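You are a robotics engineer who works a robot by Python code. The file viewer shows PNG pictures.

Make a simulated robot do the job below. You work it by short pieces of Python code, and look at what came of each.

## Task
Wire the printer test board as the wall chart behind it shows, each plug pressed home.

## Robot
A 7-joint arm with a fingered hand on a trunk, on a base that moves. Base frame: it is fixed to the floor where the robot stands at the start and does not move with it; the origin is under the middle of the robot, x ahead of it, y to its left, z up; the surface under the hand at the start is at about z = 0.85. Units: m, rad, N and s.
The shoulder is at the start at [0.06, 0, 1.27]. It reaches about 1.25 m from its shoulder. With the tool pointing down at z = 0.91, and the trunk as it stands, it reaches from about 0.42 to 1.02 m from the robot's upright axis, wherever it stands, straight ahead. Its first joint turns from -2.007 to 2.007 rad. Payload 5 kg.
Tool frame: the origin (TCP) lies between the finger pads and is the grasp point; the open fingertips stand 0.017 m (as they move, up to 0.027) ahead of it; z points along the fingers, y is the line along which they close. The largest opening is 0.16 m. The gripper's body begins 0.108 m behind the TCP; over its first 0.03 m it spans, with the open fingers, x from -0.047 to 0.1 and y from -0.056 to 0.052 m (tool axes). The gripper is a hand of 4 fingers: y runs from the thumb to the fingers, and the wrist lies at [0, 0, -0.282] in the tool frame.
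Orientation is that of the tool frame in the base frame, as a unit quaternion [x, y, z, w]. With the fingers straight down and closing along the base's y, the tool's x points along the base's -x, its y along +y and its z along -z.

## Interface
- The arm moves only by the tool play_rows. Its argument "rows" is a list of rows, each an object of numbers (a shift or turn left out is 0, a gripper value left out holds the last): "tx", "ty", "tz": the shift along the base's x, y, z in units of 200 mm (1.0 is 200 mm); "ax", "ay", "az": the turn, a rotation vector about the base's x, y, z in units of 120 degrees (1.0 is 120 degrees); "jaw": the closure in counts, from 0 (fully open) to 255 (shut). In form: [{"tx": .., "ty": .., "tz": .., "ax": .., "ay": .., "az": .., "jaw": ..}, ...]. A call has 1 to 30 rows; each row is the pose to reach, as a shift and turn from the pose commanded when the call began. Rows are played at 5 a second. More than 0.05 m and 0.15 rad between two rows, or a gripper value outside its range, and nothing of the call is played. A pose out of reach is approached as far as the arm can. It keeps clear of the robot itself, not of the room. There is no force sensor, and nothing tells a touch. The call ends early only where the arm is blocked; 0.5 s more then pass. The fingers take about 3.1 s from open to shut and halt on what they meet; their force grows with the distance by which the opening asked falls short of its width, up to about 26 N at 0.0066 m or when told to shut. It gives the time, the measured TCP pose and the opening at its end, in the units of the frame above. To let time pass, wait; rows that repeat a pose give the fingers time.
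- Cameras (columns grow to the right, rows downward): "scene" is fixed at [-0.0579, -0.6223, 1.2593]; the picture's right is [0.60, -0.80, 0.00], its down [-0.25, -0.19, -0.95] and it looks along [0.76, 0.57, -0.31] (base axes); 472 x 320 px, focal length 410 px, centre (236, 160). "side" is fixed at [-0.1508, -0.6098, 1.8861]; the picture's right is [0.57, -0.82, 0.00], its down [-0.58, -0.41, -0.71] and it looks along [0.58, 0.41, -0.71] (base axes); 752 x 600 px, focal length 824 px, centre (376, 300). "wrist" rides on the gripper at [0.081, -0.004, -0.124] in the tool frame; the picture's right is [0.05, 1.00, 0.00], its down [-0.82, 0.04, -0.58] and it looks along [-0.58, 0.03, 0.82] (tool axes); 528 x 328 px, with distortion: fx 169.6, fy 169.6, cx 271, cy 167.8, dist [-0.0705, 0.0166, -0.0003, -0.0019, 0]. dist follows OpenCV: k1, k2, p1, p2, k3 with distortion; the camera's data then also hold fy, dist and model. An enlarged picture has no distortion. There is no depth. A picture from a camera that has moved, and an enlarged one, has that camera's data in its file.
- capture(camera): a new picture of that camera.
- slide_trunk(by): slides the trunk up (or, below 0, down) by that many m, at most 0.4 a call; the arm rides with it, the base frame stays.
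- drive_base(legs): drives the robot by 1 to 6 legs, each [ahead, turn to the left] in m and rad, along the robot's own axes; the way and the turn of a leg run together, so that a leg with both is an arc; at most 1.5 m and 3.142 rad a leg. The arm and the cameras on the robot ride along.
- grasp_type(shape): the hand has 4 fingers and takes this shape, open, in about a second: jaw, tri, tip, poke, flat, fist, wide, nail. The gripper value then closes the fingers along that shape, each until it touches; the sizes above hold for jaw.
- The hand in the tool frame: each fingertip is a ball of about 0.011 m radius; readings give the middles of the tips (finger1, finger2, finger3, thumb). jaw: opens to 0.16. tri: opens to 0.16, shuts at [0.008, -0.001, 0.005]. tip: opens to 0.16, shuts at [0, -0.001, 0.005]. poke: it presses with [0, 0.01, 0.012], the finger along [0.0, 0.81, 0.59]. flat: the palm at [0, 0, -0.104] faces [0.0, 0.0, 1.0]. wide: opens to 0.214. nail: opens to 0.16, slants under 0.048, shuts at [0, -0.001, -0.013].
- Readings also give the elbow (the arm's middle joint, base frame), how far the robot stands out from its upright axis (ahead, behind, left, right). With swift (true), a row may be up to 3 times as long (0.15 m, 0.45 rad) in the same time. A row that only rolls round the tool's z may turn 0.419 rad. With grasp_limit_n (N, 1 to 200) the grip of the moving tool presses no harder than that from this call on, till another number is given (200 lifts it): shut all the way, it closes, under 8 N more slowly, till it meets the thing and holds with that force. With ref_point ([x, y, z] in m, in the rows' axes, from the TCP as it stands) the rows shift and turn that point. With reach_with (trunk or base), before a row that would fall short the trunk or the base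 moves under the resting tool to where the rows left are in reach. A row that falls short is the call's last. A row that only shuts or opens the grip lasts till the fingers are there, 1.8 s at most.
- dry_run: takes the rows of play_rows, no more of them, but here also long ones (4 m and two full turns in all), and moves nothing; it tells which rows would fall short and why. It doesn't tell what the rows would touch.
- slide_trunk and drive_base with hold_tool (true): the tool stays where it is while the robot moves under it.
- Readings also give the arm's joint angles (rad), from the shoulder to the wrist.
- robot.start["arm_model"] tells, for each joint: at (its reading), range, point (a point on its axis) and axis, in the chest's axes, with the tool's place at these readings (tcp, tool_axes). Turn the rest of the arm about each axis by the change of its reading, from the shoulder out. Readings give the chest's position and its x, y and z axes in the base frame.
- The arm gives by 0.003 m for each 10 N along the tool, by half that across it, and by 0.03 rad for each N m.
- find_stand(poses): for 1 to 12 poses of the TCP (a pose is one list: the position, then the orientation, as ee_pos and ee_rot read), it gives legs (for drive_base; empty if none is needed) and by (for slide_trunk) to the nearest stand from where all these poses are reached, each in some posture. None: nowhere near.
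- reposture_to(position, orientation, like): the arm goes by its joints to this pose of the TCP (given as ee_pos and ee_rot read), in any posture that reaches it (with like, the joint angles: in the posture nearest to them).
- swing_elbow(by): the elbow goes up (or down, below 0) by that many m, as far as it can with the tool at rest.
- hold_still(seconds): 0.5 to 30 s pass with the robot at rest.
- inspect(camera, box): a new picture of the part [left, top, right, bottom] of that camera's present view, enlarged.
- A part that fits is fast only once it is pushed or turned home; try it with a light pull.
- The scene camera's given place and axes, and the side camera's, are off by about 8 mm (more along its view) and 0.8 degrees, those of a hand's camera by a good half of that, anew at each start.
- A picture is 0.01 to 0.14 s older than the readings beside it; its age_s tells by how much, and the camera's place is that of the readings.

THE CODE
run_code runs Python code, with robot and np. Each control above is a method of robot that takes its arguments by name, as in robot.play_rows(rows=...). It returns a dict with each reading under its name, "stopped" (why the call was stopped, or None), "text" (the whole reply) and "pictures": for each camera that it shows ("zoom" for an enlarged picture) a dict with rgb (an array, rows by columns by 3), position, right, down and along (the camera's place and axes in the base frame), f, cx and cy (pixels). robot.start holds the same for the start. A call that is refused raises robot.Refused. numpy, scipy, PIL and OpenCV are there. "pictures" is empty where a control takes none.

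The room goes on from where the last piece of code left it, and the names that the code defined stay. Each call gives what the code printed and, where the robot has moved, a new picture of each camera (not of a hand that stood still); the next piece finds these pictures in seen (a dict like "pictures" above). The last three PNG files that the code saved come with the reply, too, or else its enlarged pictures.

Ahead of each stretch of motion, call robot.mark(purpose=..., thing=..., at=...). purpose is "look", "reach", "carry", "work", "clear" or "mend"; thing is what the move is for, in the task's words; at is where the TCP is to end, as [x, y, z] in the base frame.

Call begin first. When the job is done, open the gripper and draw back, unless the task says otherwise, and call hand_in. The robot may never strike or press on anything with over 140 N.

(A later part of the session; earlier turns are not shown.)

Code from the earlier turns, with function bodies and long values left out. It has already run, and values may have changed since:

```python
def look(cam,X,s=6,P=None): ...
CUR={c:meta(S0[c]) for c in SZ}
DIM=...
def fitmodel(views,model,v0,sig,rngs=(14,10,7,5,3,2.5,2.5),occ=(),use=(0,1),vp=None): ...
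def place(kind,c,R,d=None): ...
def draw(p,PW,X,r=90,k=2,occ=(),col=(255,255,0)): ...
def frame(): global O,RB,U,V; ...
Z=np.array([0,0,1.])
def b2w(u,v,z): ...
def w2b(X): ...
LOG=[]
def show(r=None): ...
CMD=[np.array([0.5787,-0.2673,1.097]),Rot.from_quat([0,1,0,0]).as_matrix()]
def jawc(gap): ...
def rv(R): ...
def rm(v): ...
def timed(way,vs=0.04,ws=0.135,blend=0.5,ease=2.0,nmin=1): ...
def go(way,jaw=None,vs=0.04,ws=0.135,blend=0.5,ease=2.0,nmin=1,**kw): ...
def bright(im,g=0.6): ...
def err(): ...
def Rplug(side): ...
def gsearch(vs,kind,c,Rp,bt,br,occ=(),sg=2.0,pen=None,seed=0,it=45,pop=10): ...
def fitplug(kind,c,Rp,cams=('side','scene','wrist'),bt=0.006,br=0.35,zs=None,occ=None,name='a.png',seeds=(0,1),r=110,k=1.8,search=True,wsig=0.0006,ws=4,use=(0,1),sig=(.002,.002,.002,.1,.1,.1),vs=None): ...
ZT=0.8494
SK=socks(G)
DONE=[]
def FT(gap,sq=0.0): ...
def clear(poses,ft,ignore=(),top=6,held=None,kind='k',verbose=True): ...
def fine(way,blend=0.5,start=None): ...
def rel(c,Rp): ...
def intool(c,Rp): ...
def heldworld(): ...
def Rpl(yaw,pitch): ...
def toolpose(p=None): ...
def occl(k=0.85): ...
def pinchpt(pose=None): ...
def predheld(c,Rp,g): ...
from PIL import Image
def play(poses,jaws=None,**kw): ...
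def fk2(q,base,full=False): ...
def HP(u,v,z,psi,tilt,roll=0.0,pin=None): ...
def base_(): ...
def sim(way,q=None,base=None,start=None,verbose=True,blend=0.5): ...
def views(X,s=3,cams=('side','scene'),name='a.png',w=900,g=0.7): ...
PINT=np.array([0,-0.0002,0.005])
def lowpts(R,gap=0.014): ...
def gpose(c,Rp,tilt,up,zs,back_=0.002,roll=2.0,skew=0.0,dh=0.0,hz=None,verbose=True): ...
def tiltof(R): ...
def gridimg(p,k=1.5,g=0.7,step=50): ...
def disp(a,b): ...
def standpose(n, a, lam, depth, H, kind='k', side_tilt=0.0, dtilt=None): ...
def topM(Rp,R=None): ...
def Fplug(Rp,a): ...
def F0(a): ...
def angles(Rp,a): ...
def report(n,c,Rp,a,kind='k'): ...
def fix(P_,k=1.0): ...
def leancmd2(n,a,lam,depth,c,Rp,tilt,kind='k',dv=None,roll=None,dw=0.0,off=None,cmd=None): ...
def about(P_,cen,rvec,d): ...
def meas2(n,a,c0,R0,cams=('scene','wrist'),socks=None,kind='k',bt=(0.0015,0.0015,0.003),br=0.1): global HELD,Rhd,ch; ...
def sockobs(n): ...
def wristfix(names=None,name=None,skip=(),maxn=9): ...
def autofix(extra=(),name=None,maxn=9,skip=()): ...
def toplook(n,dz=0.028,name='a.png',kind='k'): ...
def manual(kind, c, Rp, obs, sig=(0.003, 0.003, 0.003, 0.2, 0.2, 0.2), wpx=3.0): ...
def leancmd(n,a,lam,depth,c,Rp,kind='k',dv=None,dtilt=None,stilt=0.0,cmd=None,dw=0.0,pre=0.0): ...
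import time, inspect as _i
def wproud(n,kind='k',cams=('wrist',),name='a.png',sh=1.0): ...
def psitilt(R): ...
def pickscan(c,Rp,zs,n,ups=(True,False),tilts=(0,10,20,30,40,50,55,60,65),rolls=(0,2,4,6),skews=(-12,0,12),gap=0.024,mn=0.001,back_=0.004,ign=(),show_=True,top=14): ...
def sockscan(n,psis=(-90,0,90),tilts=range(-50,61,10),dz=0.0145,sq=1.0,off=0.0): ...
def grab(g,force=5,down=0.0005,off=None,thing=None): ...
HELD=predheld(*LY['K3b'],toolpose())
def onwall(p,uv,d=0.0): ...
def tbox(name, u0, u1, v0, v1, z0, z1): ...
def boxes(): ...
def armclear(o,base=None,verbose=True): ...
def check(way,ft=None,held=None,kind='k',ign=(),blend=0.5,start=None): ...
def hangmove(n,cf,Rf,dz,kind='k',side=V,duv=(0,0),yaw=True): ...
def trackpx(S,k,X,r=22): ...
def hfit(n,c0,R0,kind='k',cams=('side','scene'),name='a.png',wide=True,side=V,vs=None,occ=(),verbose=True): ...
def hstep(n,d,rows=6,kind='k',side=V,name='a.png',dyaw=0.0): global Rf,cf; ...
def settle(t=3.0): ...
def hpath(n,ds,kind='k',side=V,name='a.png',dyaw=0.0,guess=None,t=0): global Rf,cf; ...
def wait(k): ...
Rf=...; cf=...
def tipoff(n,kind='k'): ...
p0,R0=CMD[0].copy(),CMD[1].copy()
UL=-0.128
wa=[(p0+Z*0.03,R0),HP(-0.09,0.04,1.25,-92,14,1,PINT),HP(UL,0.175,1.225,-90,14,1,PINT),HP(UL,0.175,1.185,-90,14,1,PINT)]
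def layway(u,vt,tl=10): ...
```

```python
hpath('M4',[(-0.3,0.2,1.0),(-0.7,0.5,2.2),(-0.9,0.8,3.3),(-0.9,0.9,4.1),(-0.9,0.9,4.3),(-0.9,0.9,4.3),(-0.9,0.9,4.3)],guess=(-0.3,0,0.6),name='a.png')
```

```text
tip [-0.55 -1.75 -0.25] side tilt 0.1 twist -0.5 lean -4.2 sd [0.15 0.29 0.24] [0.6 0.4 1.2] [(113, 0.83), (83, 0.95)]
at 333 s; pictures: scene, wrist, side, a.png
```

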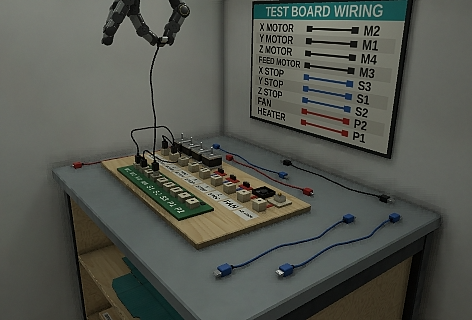

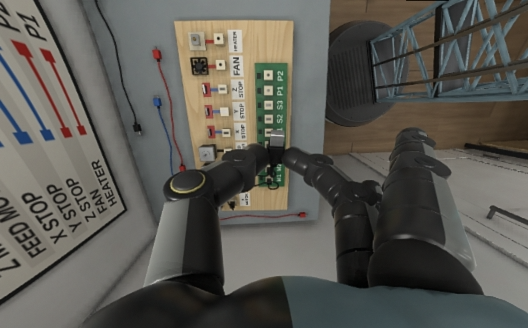

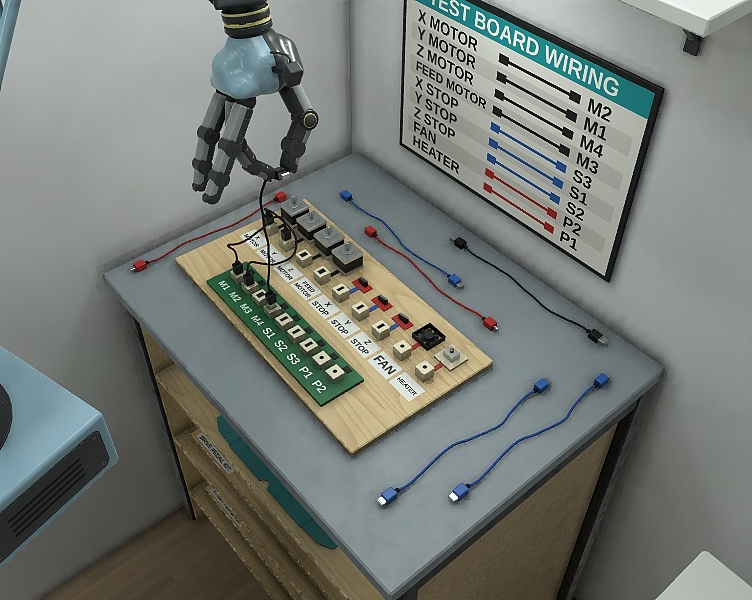

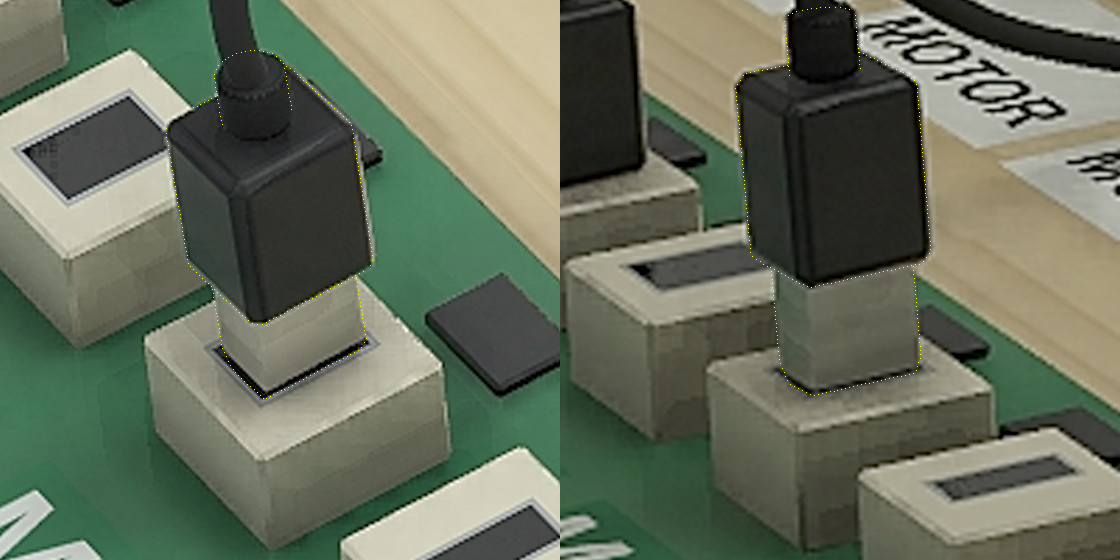

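```python
def hfit(n,c0,R0,kind='k',cams=('side','scene'),name='a.png',wide=True,side=V,vs=None,occ=(),verbose=True,mask=True):
    vs=vs or [look(cm,c0-Z*0.008,6) for cm in cams]; occ=list(occ)
    if mask: occ+=[(SK[n]+U*a+(CUR['scene']['position']-SK[n])*0.012+Z*0.001,0.0042) for a in(-0.004,0,0.004)]
    if wide: c0,R0,sc=gsearch(vs,kind,c0,R0,(0.007,0.007,0.003),0.12,occ,it=22,pop=8)
    m=lambda w:place(kind,c0+RB@w[:3],rm(RB@w[3:6])@R0)
    w,sd,inl=fitmodel(vs,m,np.zeros(6),[.002,.002,.002,.06,.06,.1],(4,3,2.5,2.5),occ=occ,use=(0,1,2) if mask else (0,2)); c=c0+RB@w[:3]; R=rm(RB@w[3:6])@R0
    tip=c+R[:,0]*(0.010+DIM[kind][3])
    if verbose: print('  tip',((tip-SK[n])@RB*1e3).round(2),'side tilt %.1f twist %.1f lean %.1f'%tuple(angles(R,side)),'sd',(sd[:3]*1e3).round(2),np.degrees(sd[3:]).round(1),inl)
    if name: Image.fromarray(np.hstack([bright(draw(p,m(w),c-Z*0.012,100 if p['rgb'].shape[1]>600 else 70,2.8 if p['rgb'].shape[1]>600 else 4,occ),0.7) for p in vs])).save(name)
    return c,R
c1,R1=hfit('M4',cf,Rf,wide=False,mask=False,name=None); cf,Rf=hfit('M4',c1,R1,wide=False)
```

```text
tip [-0.18 -0.99 -0.08] side tilt -1.1 twist -0.5 lean -1.8 sd [0.16 0.29 0.26] [1.5 0.8 1.2] [(81, 0.94), (55, 0.98)]
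  tip [ 0.   -0.63 -0.01] side tilt -1.7 twist -0.2 lean -0.6 sd [0.16 0.3  0.26] [1.2 0.5 1.1] [(96, 0.95), (66, 0.98)]
at 333 s; pictures: a.png
```

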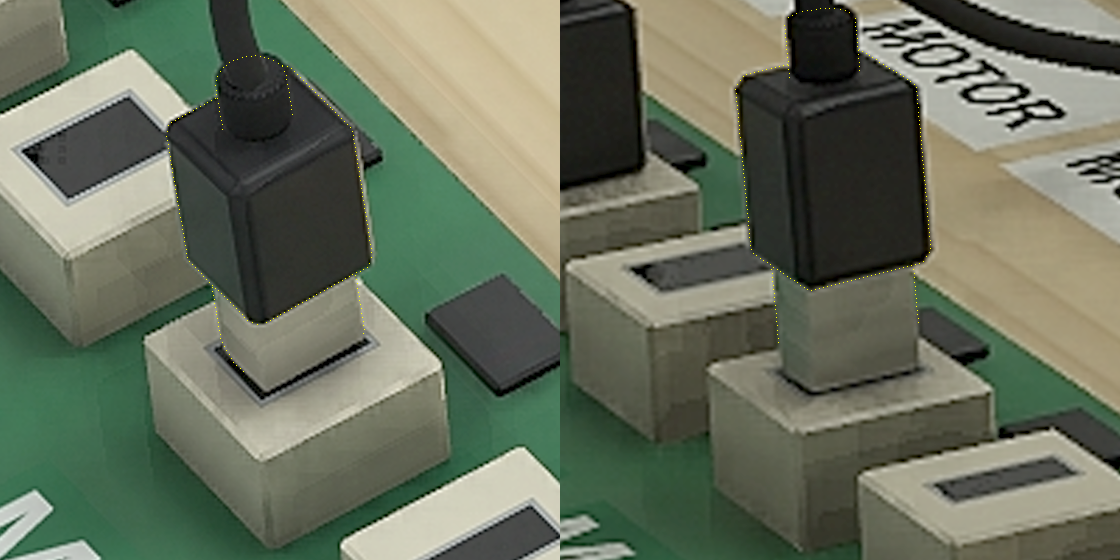

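```python
hpath('M4',[(-0.1,0.3,-0.5),(-0.3,0.4,-1.4),(-0.4,0.4,-2.6),(-0.4,0.2,-3.8),(-0.4,0,-5)],guess=(0,0.4,-2.5),name='a.png')
```

```text
tip [ 0.24  0.14 -0.97] side tilt -1.6 twist 1.3 lean -3.9 sd [0.17 0.32 0.28] [1.2 0.6 1.1] [(97, 0.92), (65, 0.98)]
at 334 s; pictures: scene, wrist, side, a.png
```

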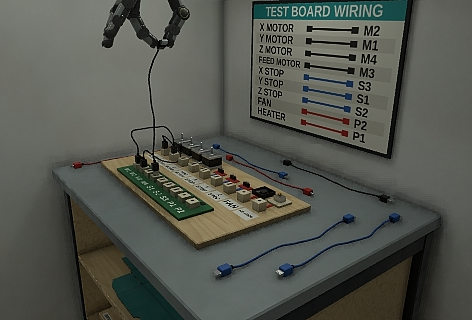

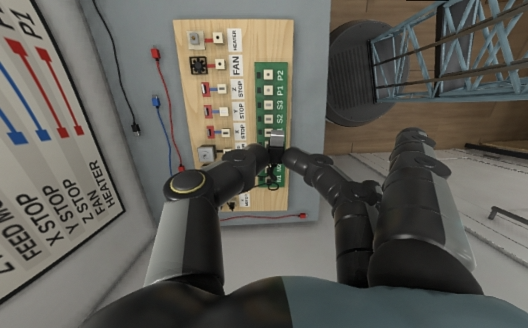

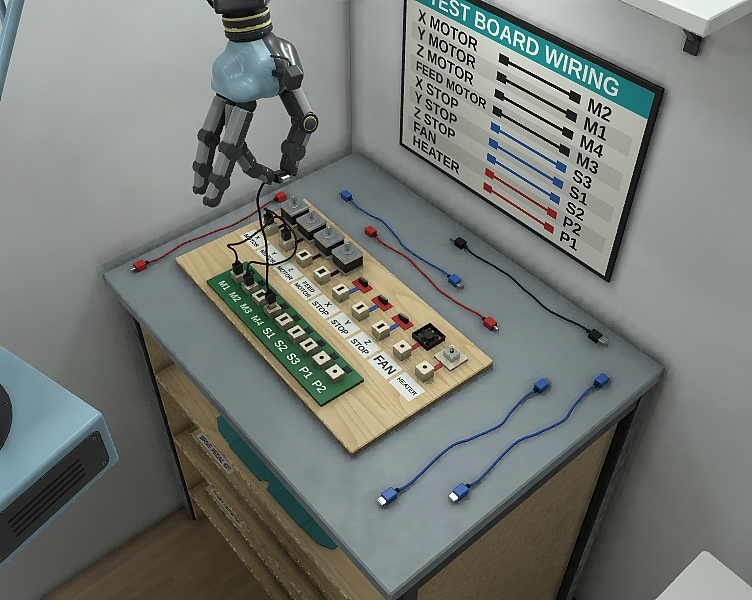

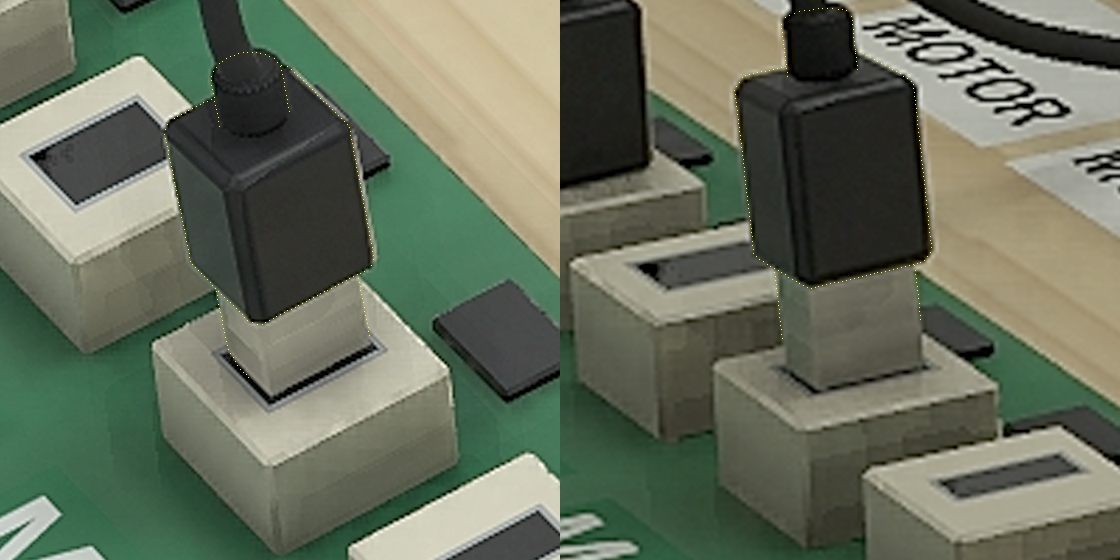

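```python
p0,R0=CMD[0].copy(),CMD[1].copy()
wa=[(p0+Z*0.03,R0),HP(-0.09,0.04,1.25,-92,14,1,PINT),HP(UL,0.172,1.225,-90,14,1,PINT),HP(UL,0.175,1.190,-90,14,1,PINT)]
wl=layway(UL,0.235,12)
robot.mark(purpose='carry',thing='third black lead to the front strip',at=wl[-1][0].tolist())
go(wa,vs=0.024,ws=0.1,ease=4.0); time.sleep(3.6)
X=pinchpt()+V*0.061+U*0.002-Z*0.300
cf,Rf=fitplug('k',X,Rplug(V),cams=('side','scene'),bt=0.012,br=0.15,occ=[],r=130,k=2.0,seeds=(0,))
```

```text
scores [np.float64(0.65)]
uvz [-0.128   0.2358  0.8872] yaw(board),pitch,roll [ -43.1   87.3 -137.2] low 0.8648 wcam [0. 0. 0.] sd [0.22 0.32 0.28] [1.  0.9 0.4] [(98, 0.98), (65, 0.91)] 8s
at 340 s; pictures: scene, wrist, side, a.png
```

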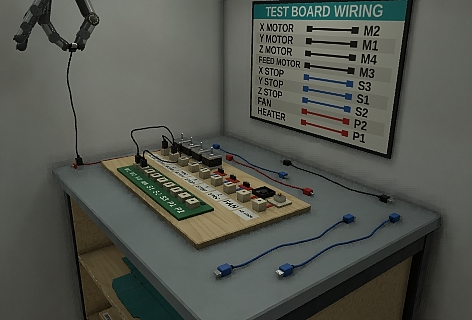

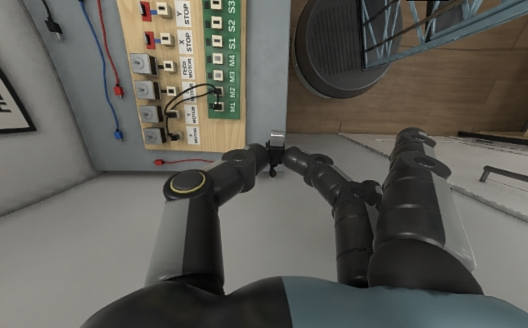

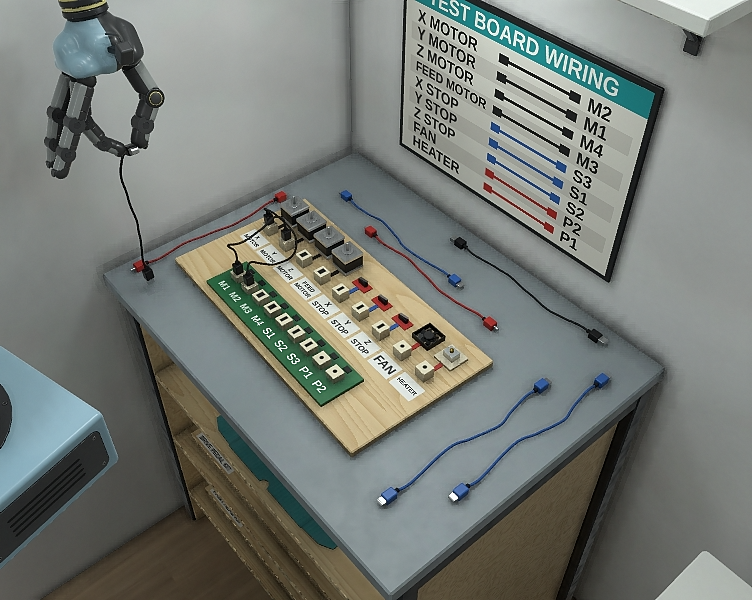

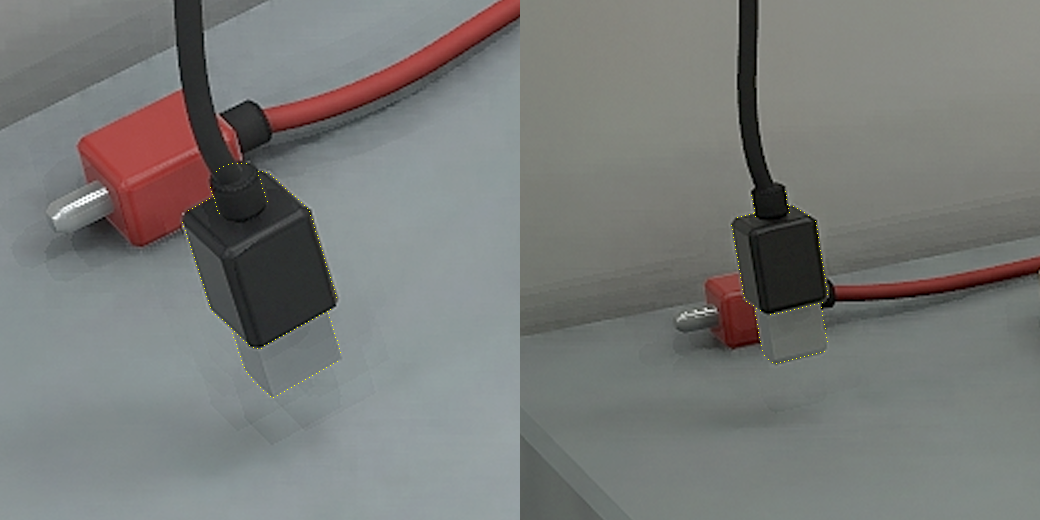

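```python
def layway(u,vt,tl=10):
    return [HP(u,vt-0.085,ZT+0.321,-90,14,1,PINT),HP(u,vt-0.135,ZT+0.298,-90,14,1,PINT),HP(u,vt-0.195,ZT+0.245,-90,14,1,PINT),HP(u,vt-0.278,ZT+0.15,-90,14,1,PINT),HP(u,vt-0.328,ZT+0.06,-90,13,1,PINT),HP(u,vt-0.342,ZT+0.027,-90,tl,1,PINT),HP(u,vt-0.344,ZT+0.0175,-90,tl,1,PINT)]
wl=layway(UL,0.232,12); sim(wl)
go(wl,vs=0.022,ws=0.1,ease=2.5); show(); err()
views(b2w(UL,0.06,ZT+0.02),2,('side','scene'),w=800)
```

```text
sim end [-0.27  0.95 -0.17  2.29  1.88 -0.04  1.73] err 0.0000 margin j5 0.23 maxstep 0.10 elbow Vt 0.08..0.21
t 345.4 stop None pos [0.398, -0.0115, 0.8715] rot [-0.589, 0.802, -0.055, -0.09] gap 0.0105
 tips [[0.0305, 0.1098, -0.0032], [-0.0002, 0.0165, 0.0061], [-0.0299, 0.1007, 0.0022], [0.0001, -0.0178, 0.0039]]
 q [-0.258, 0.948, -0.159, 2.293, 1.885, -0.058, 1.719] elbow [0.4116, 0.1045, 1.6069]
 cam-derived - cmd (mm, board axes) [-0.86  2.08 -0.79] deg [-0.27 -0.01 -0.08]  ee-cmd [ 0.13 -0.72 -0.29] [-0.06  0.02 -0.21]
at 346 s; pictures: scene, wrist, side, a.png
```

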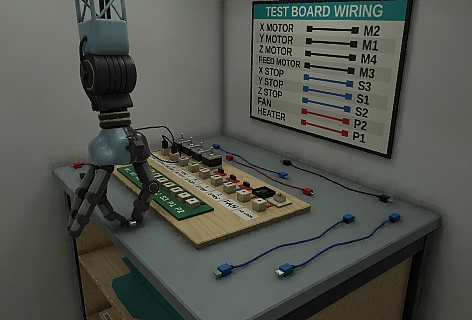

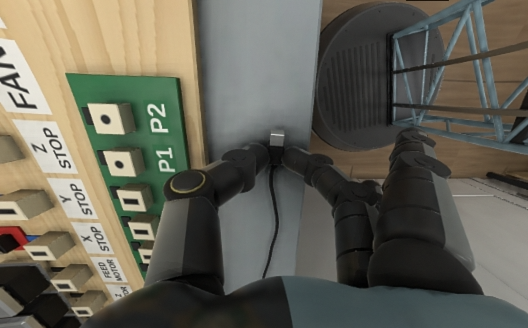

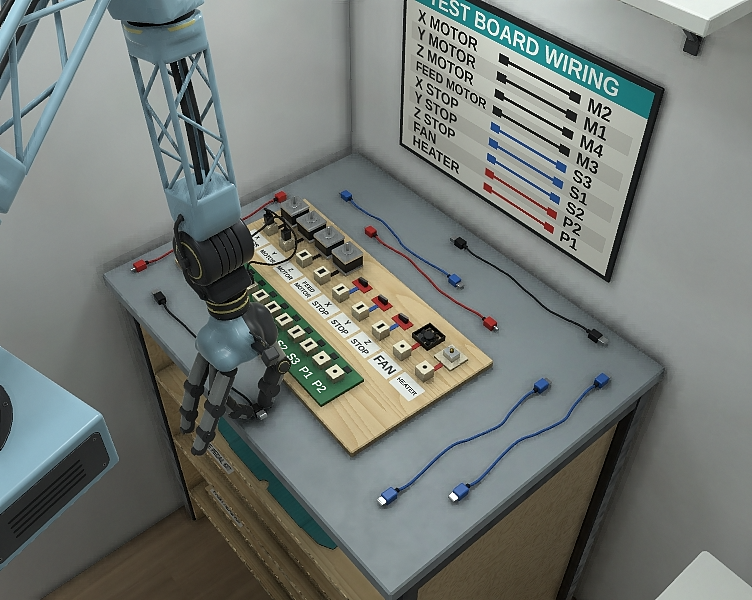

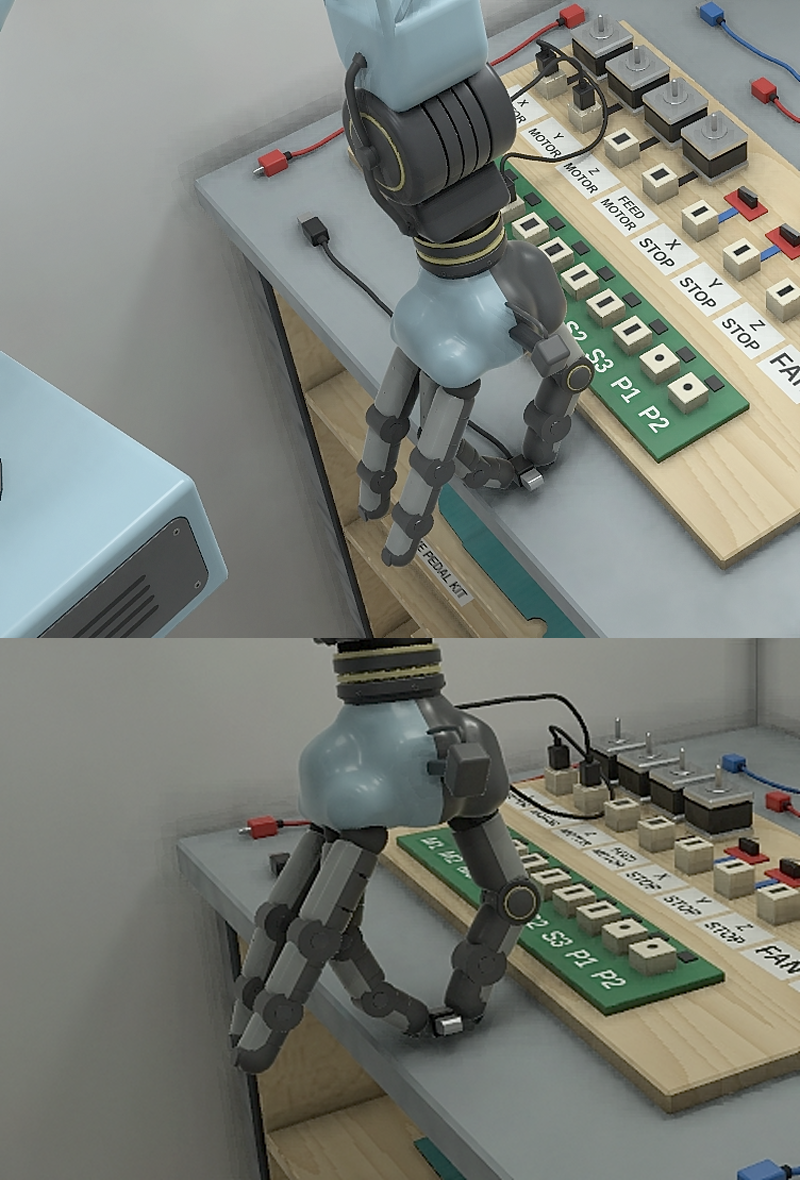

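```python
cc=pinchpt(toolpose()); cc[2]=ZT+0.0067; cc=cc-V*0.002
g=gpose(cc,Rpl(-90,0),67,True,ZT,0.0055,-1,0)
p0,R0=CMD[0].copy(),CMD[1].copy(); pp=w2b(pinchpt())
way=[HP(pp[0],pp[1]+0.001,pp[2]+0.003,-90,25,0.5,PINT),(g[0]+Z*0.006,g[1])]
print(check(way,FT(0.026)))
robot.mark(purpose='reach',thing='plug of third black lead (grip for insertion)',at=g[0].tolist())
ps=timed([(p0,R0)]+way,0.03,0.12,ease=2)
play([(p0,R0)]+ps,jawc(0.026),grasp_limit_n=20); show(); err()
c,Rp=fitplug('k',cc,Rpl(-90,0),zs=ZT,occ=occl(),bt=(0.006,0.006,0.001),br=(0.05,0.05,0.25),seeds=(0,))
```

```text
pinch 11.8 mm over surface, 5.1 over plug axis; lowest {'finger': np.float64(0.1), 'thumb': np.float64(0.1), 'idle': np.float64(-21.5)} thetap 67
  clearance mm: fingernail/table 2.7@0, thumbnail/table 3.3@0, thumb/table 6.2@0, finger/table 6.7@32, thumbPIP/pcb 10.4@32, fingerDIP/table 10.9@32 of 33
  cables: []
  sim end [-0.47  1.31  0.    1.83  2.34 -1.18  1.58] err 0.0000 margin j4 0.29 maxstep 0.12 elbow Vt 0.20..0.33
  arm clearance mm: wristj/table 70@13, wristj/board 75@13, elbow/leftwall 117@13 of 14
  dry 8 rows: every row is in reach
(0.0027, 0.0698, True)
t 349.7 stop None pos [0.4006, -0.0033, 0.8689] rot [-0.489, 0.674, -0.334, -0.441] gap 0.0245
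 tips [[0.0302, 0.1221, -0.013], [0.0007, 0.0228, 0.0078], [-0.0297, 0.1243, -0.0139], [-0.0002, -0.0256, 0.0039]]
 q [-0.473, 1.304, -0.002, 1.826, 2.34, -1.178, 1.581] elbow [0.432, 0.226, 1.4401]
 cam-derived - cmd (mm, board axes) [ 0.67 -0.56 -1.7 ] deg [ 0.07 -0.03  0.06]  ee-cmd [ 2.15 -1.28 -0.28] [-0.19 -0.09 -0.05]
scores [np.float64(0.585)]
uvz [-0.1301 -0.1139  0.8565] yaw(board),pitch,roll [-91.3   1.2   0.1] low 0.8496 wcam [ 0.   0.8 -0.1] sd [0.14 0.17 0.21] [0.7 0.6 0.3] [(110, 0.85), (71, 0.97), (109, 0.73)] 11s
at 350 s; pictures: scene, wrist, side, a.png
```

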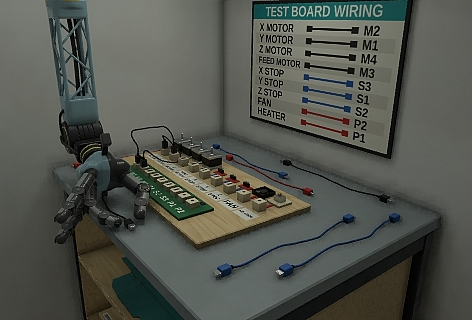

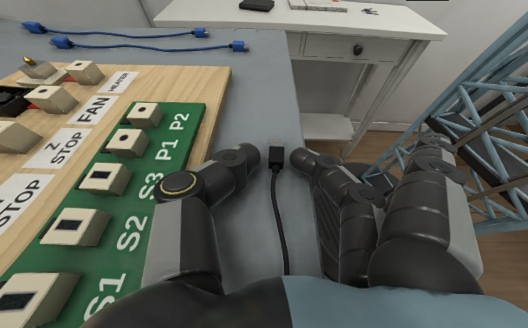

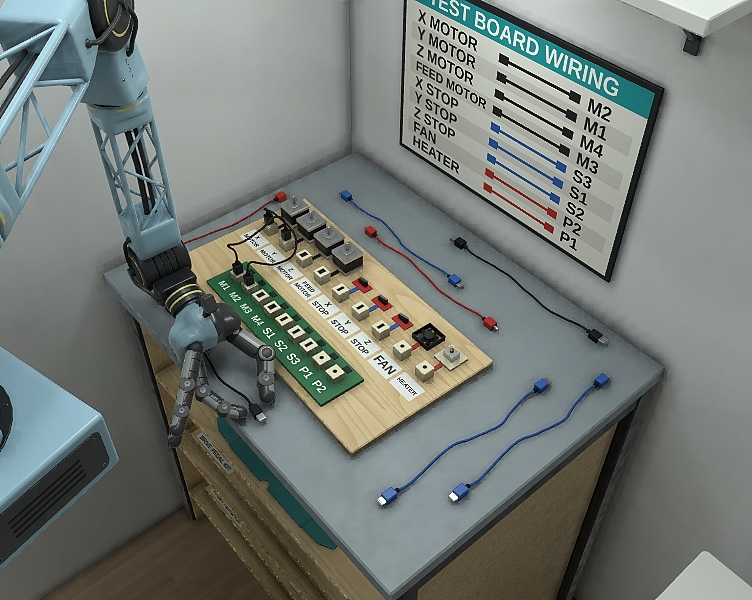

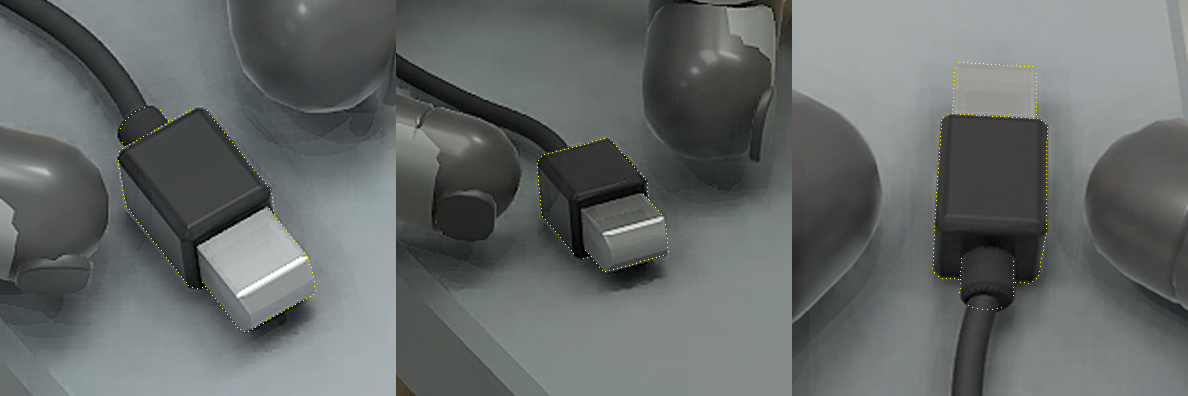

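```python
c[2]=ZT+0.0067; Rp=Rpl(-91.3,0)
g=gpose(c,Rp,67,True,ZT,0.0050,-0.7,0)
grab(g,force=11,down=0.0008)
HELD=predheld(c,Rp,toolpose())
ch,Rhd=fitplug('k',c,Rp,zs=ZT,occ=occl(),bt=(0.003,0.003,0.001),br=(0.06,0.06,0.08),seeds=(0,)); rel(ch,Rhd); HELD=intool(ch,Rhd)
```

```text
pinch 11.9 mm over surface, 5.2 over plug axis; lowest {'finger': np.float64(0.3), 'thumb': np.float64(-0.0), 'idle': np.float64(-20.8)} thetap 67
  off [ 1.7 -0.8 -0.8]
  at grasp rel. plan [-1.4  1.2  1.4]
t 351.6 stop None pos [0.3979, -0.0026, 0.8647] rot [-0.484, 0.678, -0.331, -0.443] gap 0.0104
 tips [[0.0302, 0.1185, -0.0085], [-0.0001, 0.015, 0.006], [-0.0298, 0.12, -0.0109], [-0.0001, -0.0171, 0.0033]]
 q [-0.468, 1.314, 0.002, 1.817, 2.351, -1.182, 1.583] elbow [0.4357, 0.2211, 1.4323]
scores [np.float64(0.463)]
uvz [-0.1309 -0.1136  0.8567] yaw(board),pitch,roll [-90.1   0.2   0.7] low 0.8499 wcam [-0.8 -0.1  0. ] sd [0.19 0.19 0.23] [1.  0.7 0.5] [(90, 0.67), (61, 0.62), (91, 0.45)] 14s
  finger, thumb in plug frame [ -6.3 -16.8   4.9] [-8.3 15.4  6.1]
at 352 s; pictures: scene, wrist, side, a.png
```

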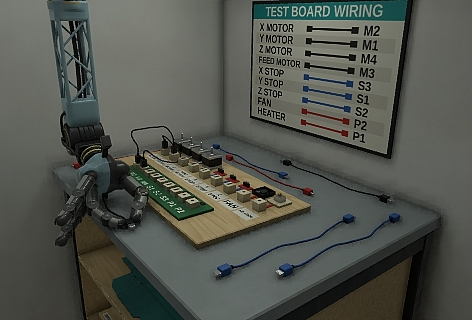

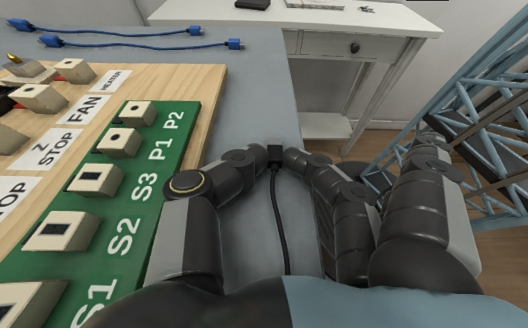

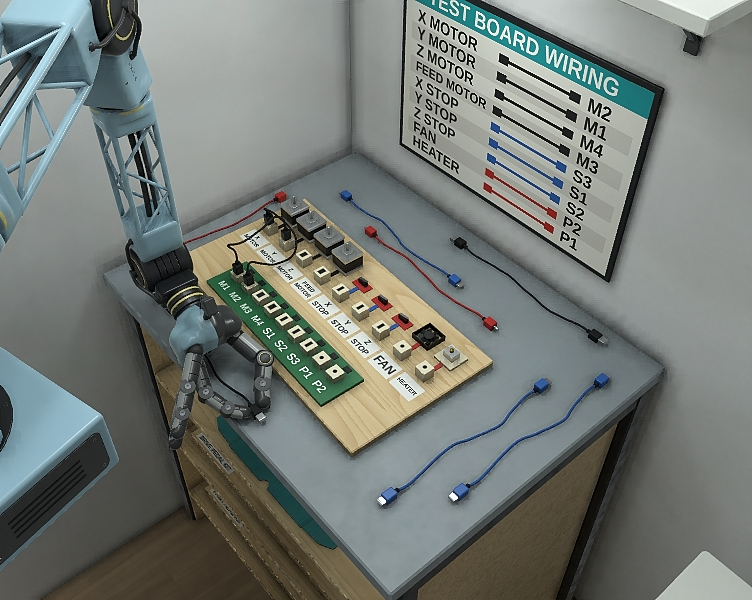

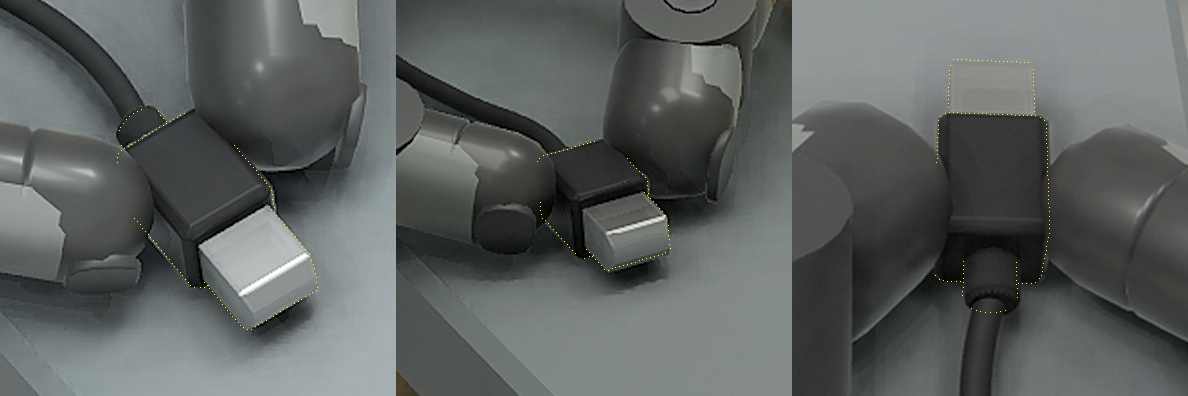

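```python
def hover(n,a,dz,H=None,kind='k',lam=0.0):
    P_,cd,Rd=standpose(n,a,lam,-dz,H or HELD,kind); return P_
Ph=hover('M4',-V,0.004); print(w2b(Ph[0]+Ph[1]@PINT),np.round(psitilt(Ph[1]),1))
p0,R0=CMD[0].copy(),CMD[1].copy(); ps_,t_,r_=psitilt(Ph[1])
way=[(p0+Z*0.02,R0),HP(-0.115,-0.075,0.935,-90,42,0,PINT),HP(-0.05,0.0,0.965,-90,0,0,PINT),(Ph[0]+Z*0.028,Ph[1]),Ph]
print(check(way,FT(0.009,1.0),held=HELD,start=(p0+Z*0.003,R0)))
```

```text
[-0.0016  0.0305  0.9187] [-90.3 -22.7   0.8]
  clearance mm: HELD/sockM4 4.0@58, HELD/table 8.6@0, thumbnail/table 8.9@0, thumb/table 9.2@0, fingernail/table 9.3@0, finger/table 10.0@0 of 59
  cables: []
  sim end [ 0.55  1.02  0.6   2.08  2.33 -0.15  0.9 ] err 0.0000 margin j4 0.40 maxstep 0.08 elbow Vt -0.12..0.32
  arm clearance mm: wristj/table 87@0, wristj/board 88@0, elbow/leftwall 124@0 of 25
  dry 13 rows: every row is in reach
(0.004, 0.0875, True)
at 352 s; pictures: scene, wrist, side
```

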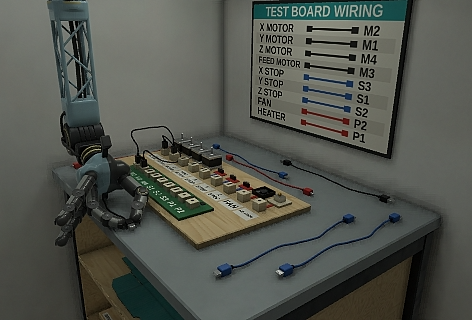

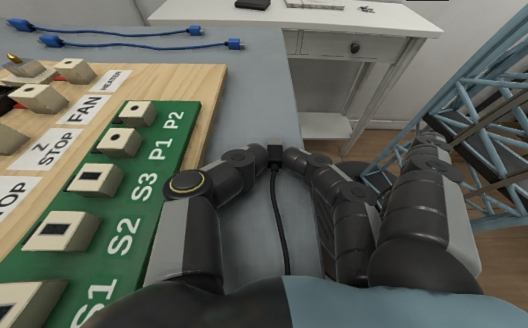

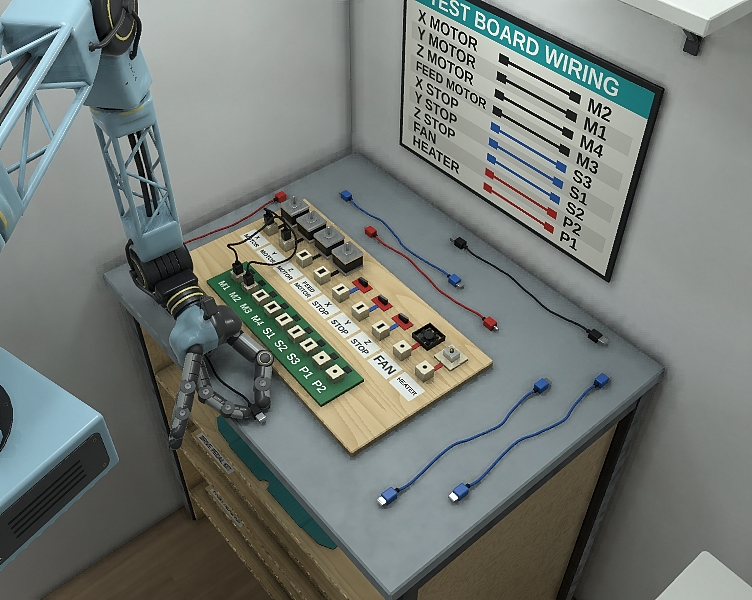

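```python
robot.mark(purpose='carry',thing='black plug to M4',at=Ph[0].tolist())
H0=HELD; go([(p0+Z*0.022+V*0.004,R0)],vs=0.012,ease=1.5); show()
ch,Rhd=heldworld(); ch,Rhd=fitplug('k',ch,Rhd,occ=occl(),bt=0.003,br=0.15,seeds=(0,)); rel(ch,Rhd); HELD=intool(ch,Rhd); print((HELD[0]-H0[0])*1e3,np.degrees(rv(HELD[1]@H0[1].T)))
```

```text
t 352.9 stop None pos [0.3993, 0.0025, 0.8857] rot [-0.484, 0.678, -0.331, -0.443] gap 0.0109
 tips [[0.0302, 0.1011, 0.0023], [-0.0001, 0.015, 0.006], [-0.0299, 0.0947, 0.0039], [0.0, -0.0167, 0.0039]]
 q [-0.468, 1.272, 0.005, 1.843, 2.356, -1.194, 1.578] elbow [0.4297, 0.2211, 1.4518]
scores [np.float64(0.524)]
uvz [-0.1312 -0.1091  0.8775] yaw(board),pitch,roll [-88.1   0.9   1.7] low 0.8704 wcam [-0.7  0.8 -0.2] sd [0.16 0.17 0.21] [0.8 0.6 0.4] [(87, 0.84), (57, 0.79), (90, 0.54)] 11s
  finger, thumb in plug frame [ -5.2 -16.2   4.6] [-5.6 15.6  5.2]
[-0.2441  0.3677 -1.7329] [ 2.3046 -0.759   0.0783]
at 353 s; pictures: scene, wrist, side, a.png
```

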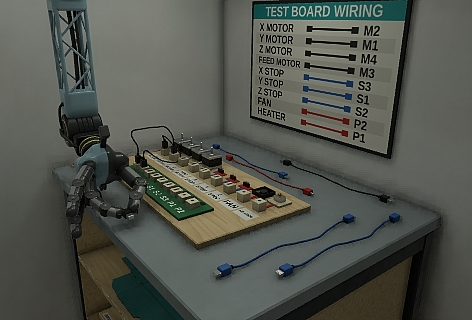

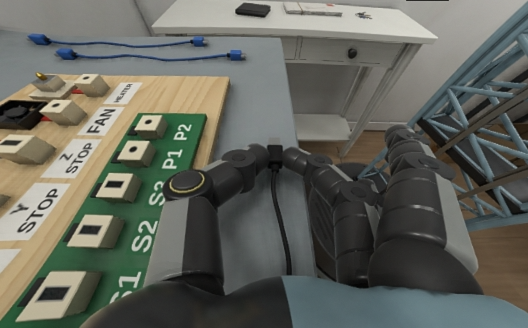

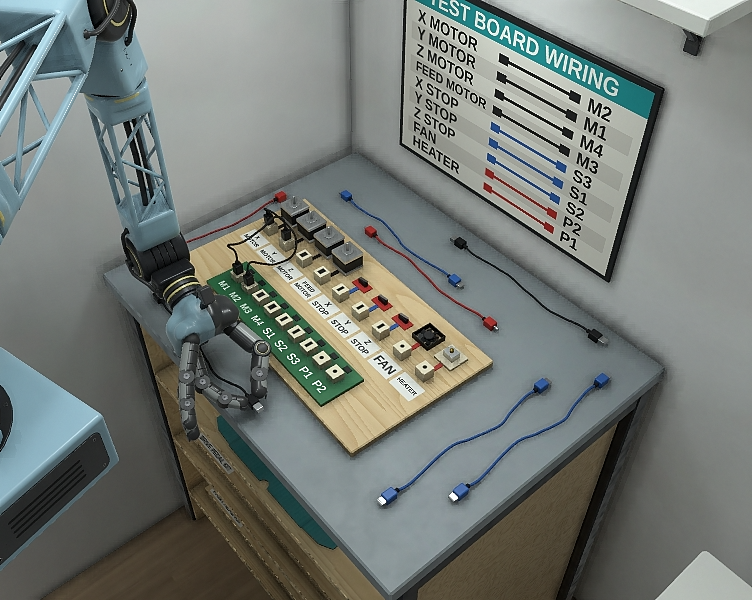

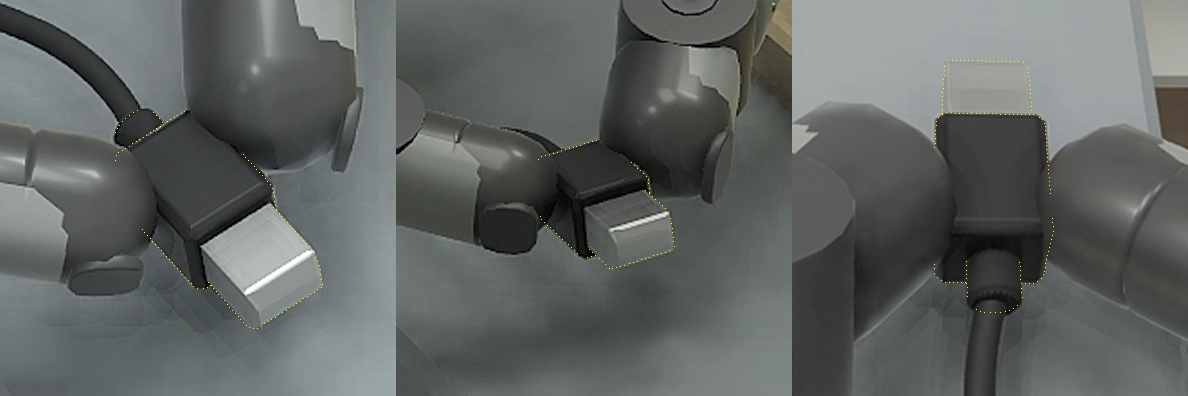

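```python
Ph=hover('M4',-V,0.005); ps_,t_,r_=psitilt(Ph[1]); print(np.round([ps_,t_,r_],1))
way=[HP(-0.115,-0.075,0.935,-90,42,0,PINT),HP(-0.05,0.0,0.965,-90,0,1,PINT),(Ph[0]+Z*0.028,Ph[1]),Ph]
m=clear(fine(way),FT(0.009,1.0),held=HELD); assert m>0.003
go(way,vs=0.028,ws=0.11,ease=3); show()
def m3(n,a,kind='k',c0=None,search=True,cams=('side','scene','wrist'),name='a.png',socks=None,bt=0.003,br=0.1,mask=True):
    global ch,Rhd,HELD
    if socks: wristfix(socks,None)
    else: autofix(skip=(n,),maxn=4)
    ch,Rhd=heldworld() if c0 is None else c0
    occ=occl()+[(SK[m]+Z*h,0.009) for m in DONE for h in (0.006,0.014)]
    tipz=(ch+Rhd[:,0]*(0.010+DIM[kind][3])-SK[n])[2]
    if mask and tipz<0.0015: occ+=[(SK[n]+U*a_+V*b_-Z*z_,0.0045) for a_ in(-0.005,0,0.005) for b_ in (-0.0045,0.0045) for z_ in (0.002,0.008)]
    ch,Rhd=fitplug(kind,ch,Rhd,cams=cams,bt=bt,br=br,seeds=(0,),occ=occ,wsig=1e-4,r=95,k=2.2,sig=(.001,.001,.001,.05,.05,.05),ws=6,use=(0,1,2),search=search,name=name)
    report(n,ch,Rhd,a,kind); rel(ch,Rhd); HELD=intool(ch,Rhd)
m3('M4',-V)
```

```text
[-89.4 -22.    2.9]
  clearance mm: HELD/sockM4 5.0@55, fingernail/sockM4 18.3@55, thumbnail/sockM4 18.6@55, HELD/pcb 19.8@55, HELD/icM4 20.5@55, thumb/sockM4 20.8@55 of 56
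t 357.0 stop None pos [0.5614, 0.0853, 0.924] rot [-0.581, 0.792, 0.13, 0.139] gap 0.011
 tips [[0.0302, 0.098, 0.0044], [-0.0001, 0.015, 0.006], [-0.0301, 0.0937, 0.0039], [0.0, -0.0167, 0.0039]]
 q [0.574, 1.045, 0.641, 2.047, 2.361, -0.227, 0.859] elbow [0.3851, -0.2215, 1.5702]
  wrist fix [-0.85 -0.35 -0.07] [-0.01  0.01 -0.04] {'S2': 0.02, 'S1': 0.02, 'YS': 0.0, 'XS': 0.01}
scores [np.float64(0.596)]
uvz [-0.0003  0.0351  0.9121] yaw(board),pitch,roll [-65.2  88.7  24.6] low 0.8898 wcam [-0. -0. -0.] sd [0.11 0.16 0.16] [0.6 0.3 0.2] [(54, 0.87), (61, 0.79), (168, 0.74)] 12s
  tip - slot (u,v,z) mm [-0.11 -1.29  4.37] side tilt 0.5 twist -0.1 lean 1.2 hand tilt -22.0
  finger, thumb in plug frame [ -6.1 -15.4   4.4] [-6.3 16.4  5.1]
at 357 s; pictures: scene, wrist, side, a.png
```

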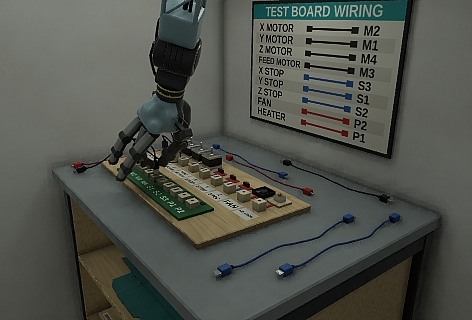

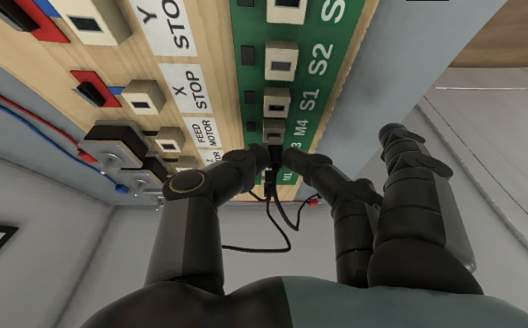

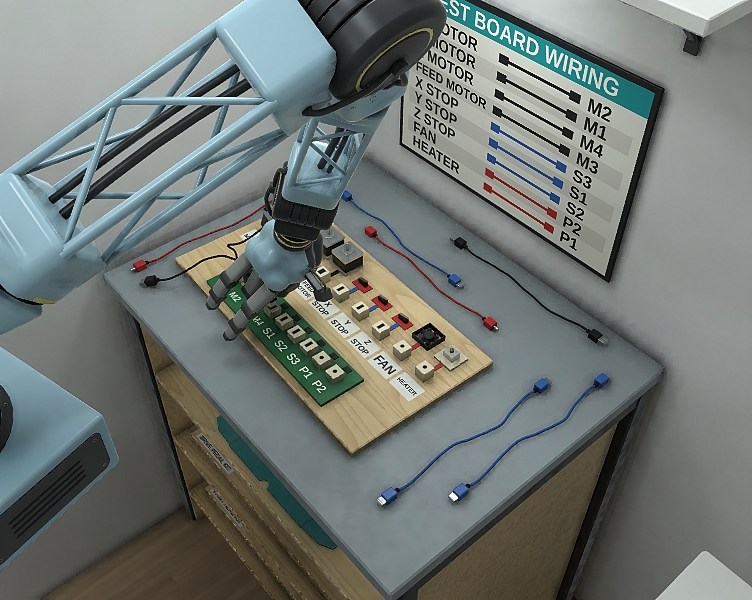

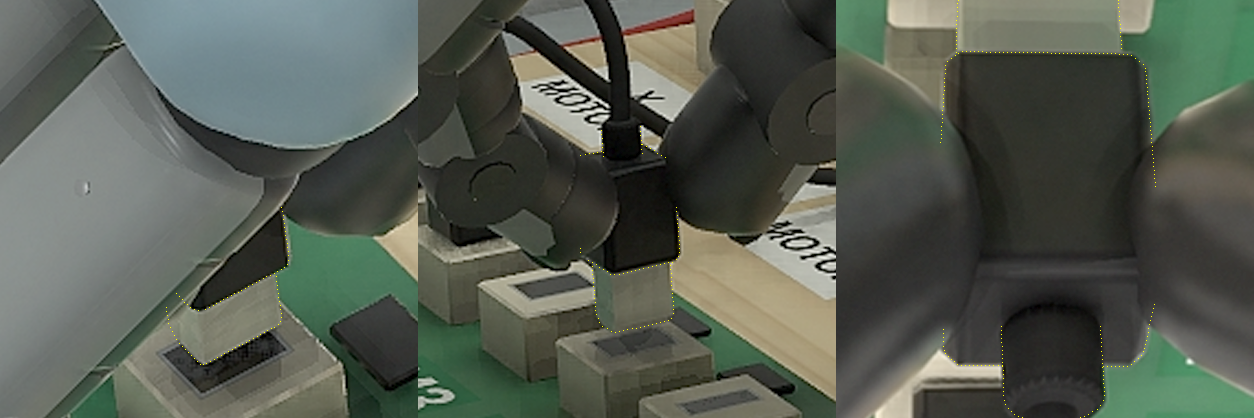

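```python
def shift(ds,jaw=None,**kw):
    p0,R0=CMD[0].copy(),CMD[1].copy(); return play([(p0+RB@np.array(d)*1e-3,R0) for d in ds],jaw,**kw)
robot.mark(purpose='work',thing='press black plug into M4',at=(CMD[0]-Z*0.017).tolist())
shift([(0.05,0.7,-0.8),(0.1,1.3,-2.2),(0.1,1.4,-3.8),(0.1,1.4,-5.4),(0.1,1.4,-6.8),(0.1,1.4,-7.6)]); err()
m3('M4',-V)
```

```text
cam-derived - cmd (mm, board axes) [0.67 1.04 1.68] deg [ 0.02 -0.4  -0.22]  ee-cmd [0.81 0.96 1.61] [-0.21 -0.35 -0.3 ]
  wrist fix [ 0.59  0.01 -0.62] [0.11 0.07 0.02] {'S2': 0.01, 'S1': 0.01, 'YS': 0.01, 'XS': 0.03}
scores [np.float64(0.563)]
uvz [-0.0006  0.0372  0.906 ] yaw(board),pitch,roll [-71.9  87.5  18. ] low 0.8836 wcam [-0. -0. -0.] sd [0.12 0.18 0.16] [0.9 0.9 0.2] [(33, 0.88), (49, 0.88), (131, 0.7)] 17s
  tip - slot (u,v,z) mm [-0.34  0.34 -1.78] side tilt 0.8 twist -0.0 lean 2.3 hand tilt -22.0
  finger, thumb in plug frame [ -6.2 -15.4   4.4] [-6.9 16.4  5.7]
at 359 s; pictures: scene, wrist, side, a.png
```

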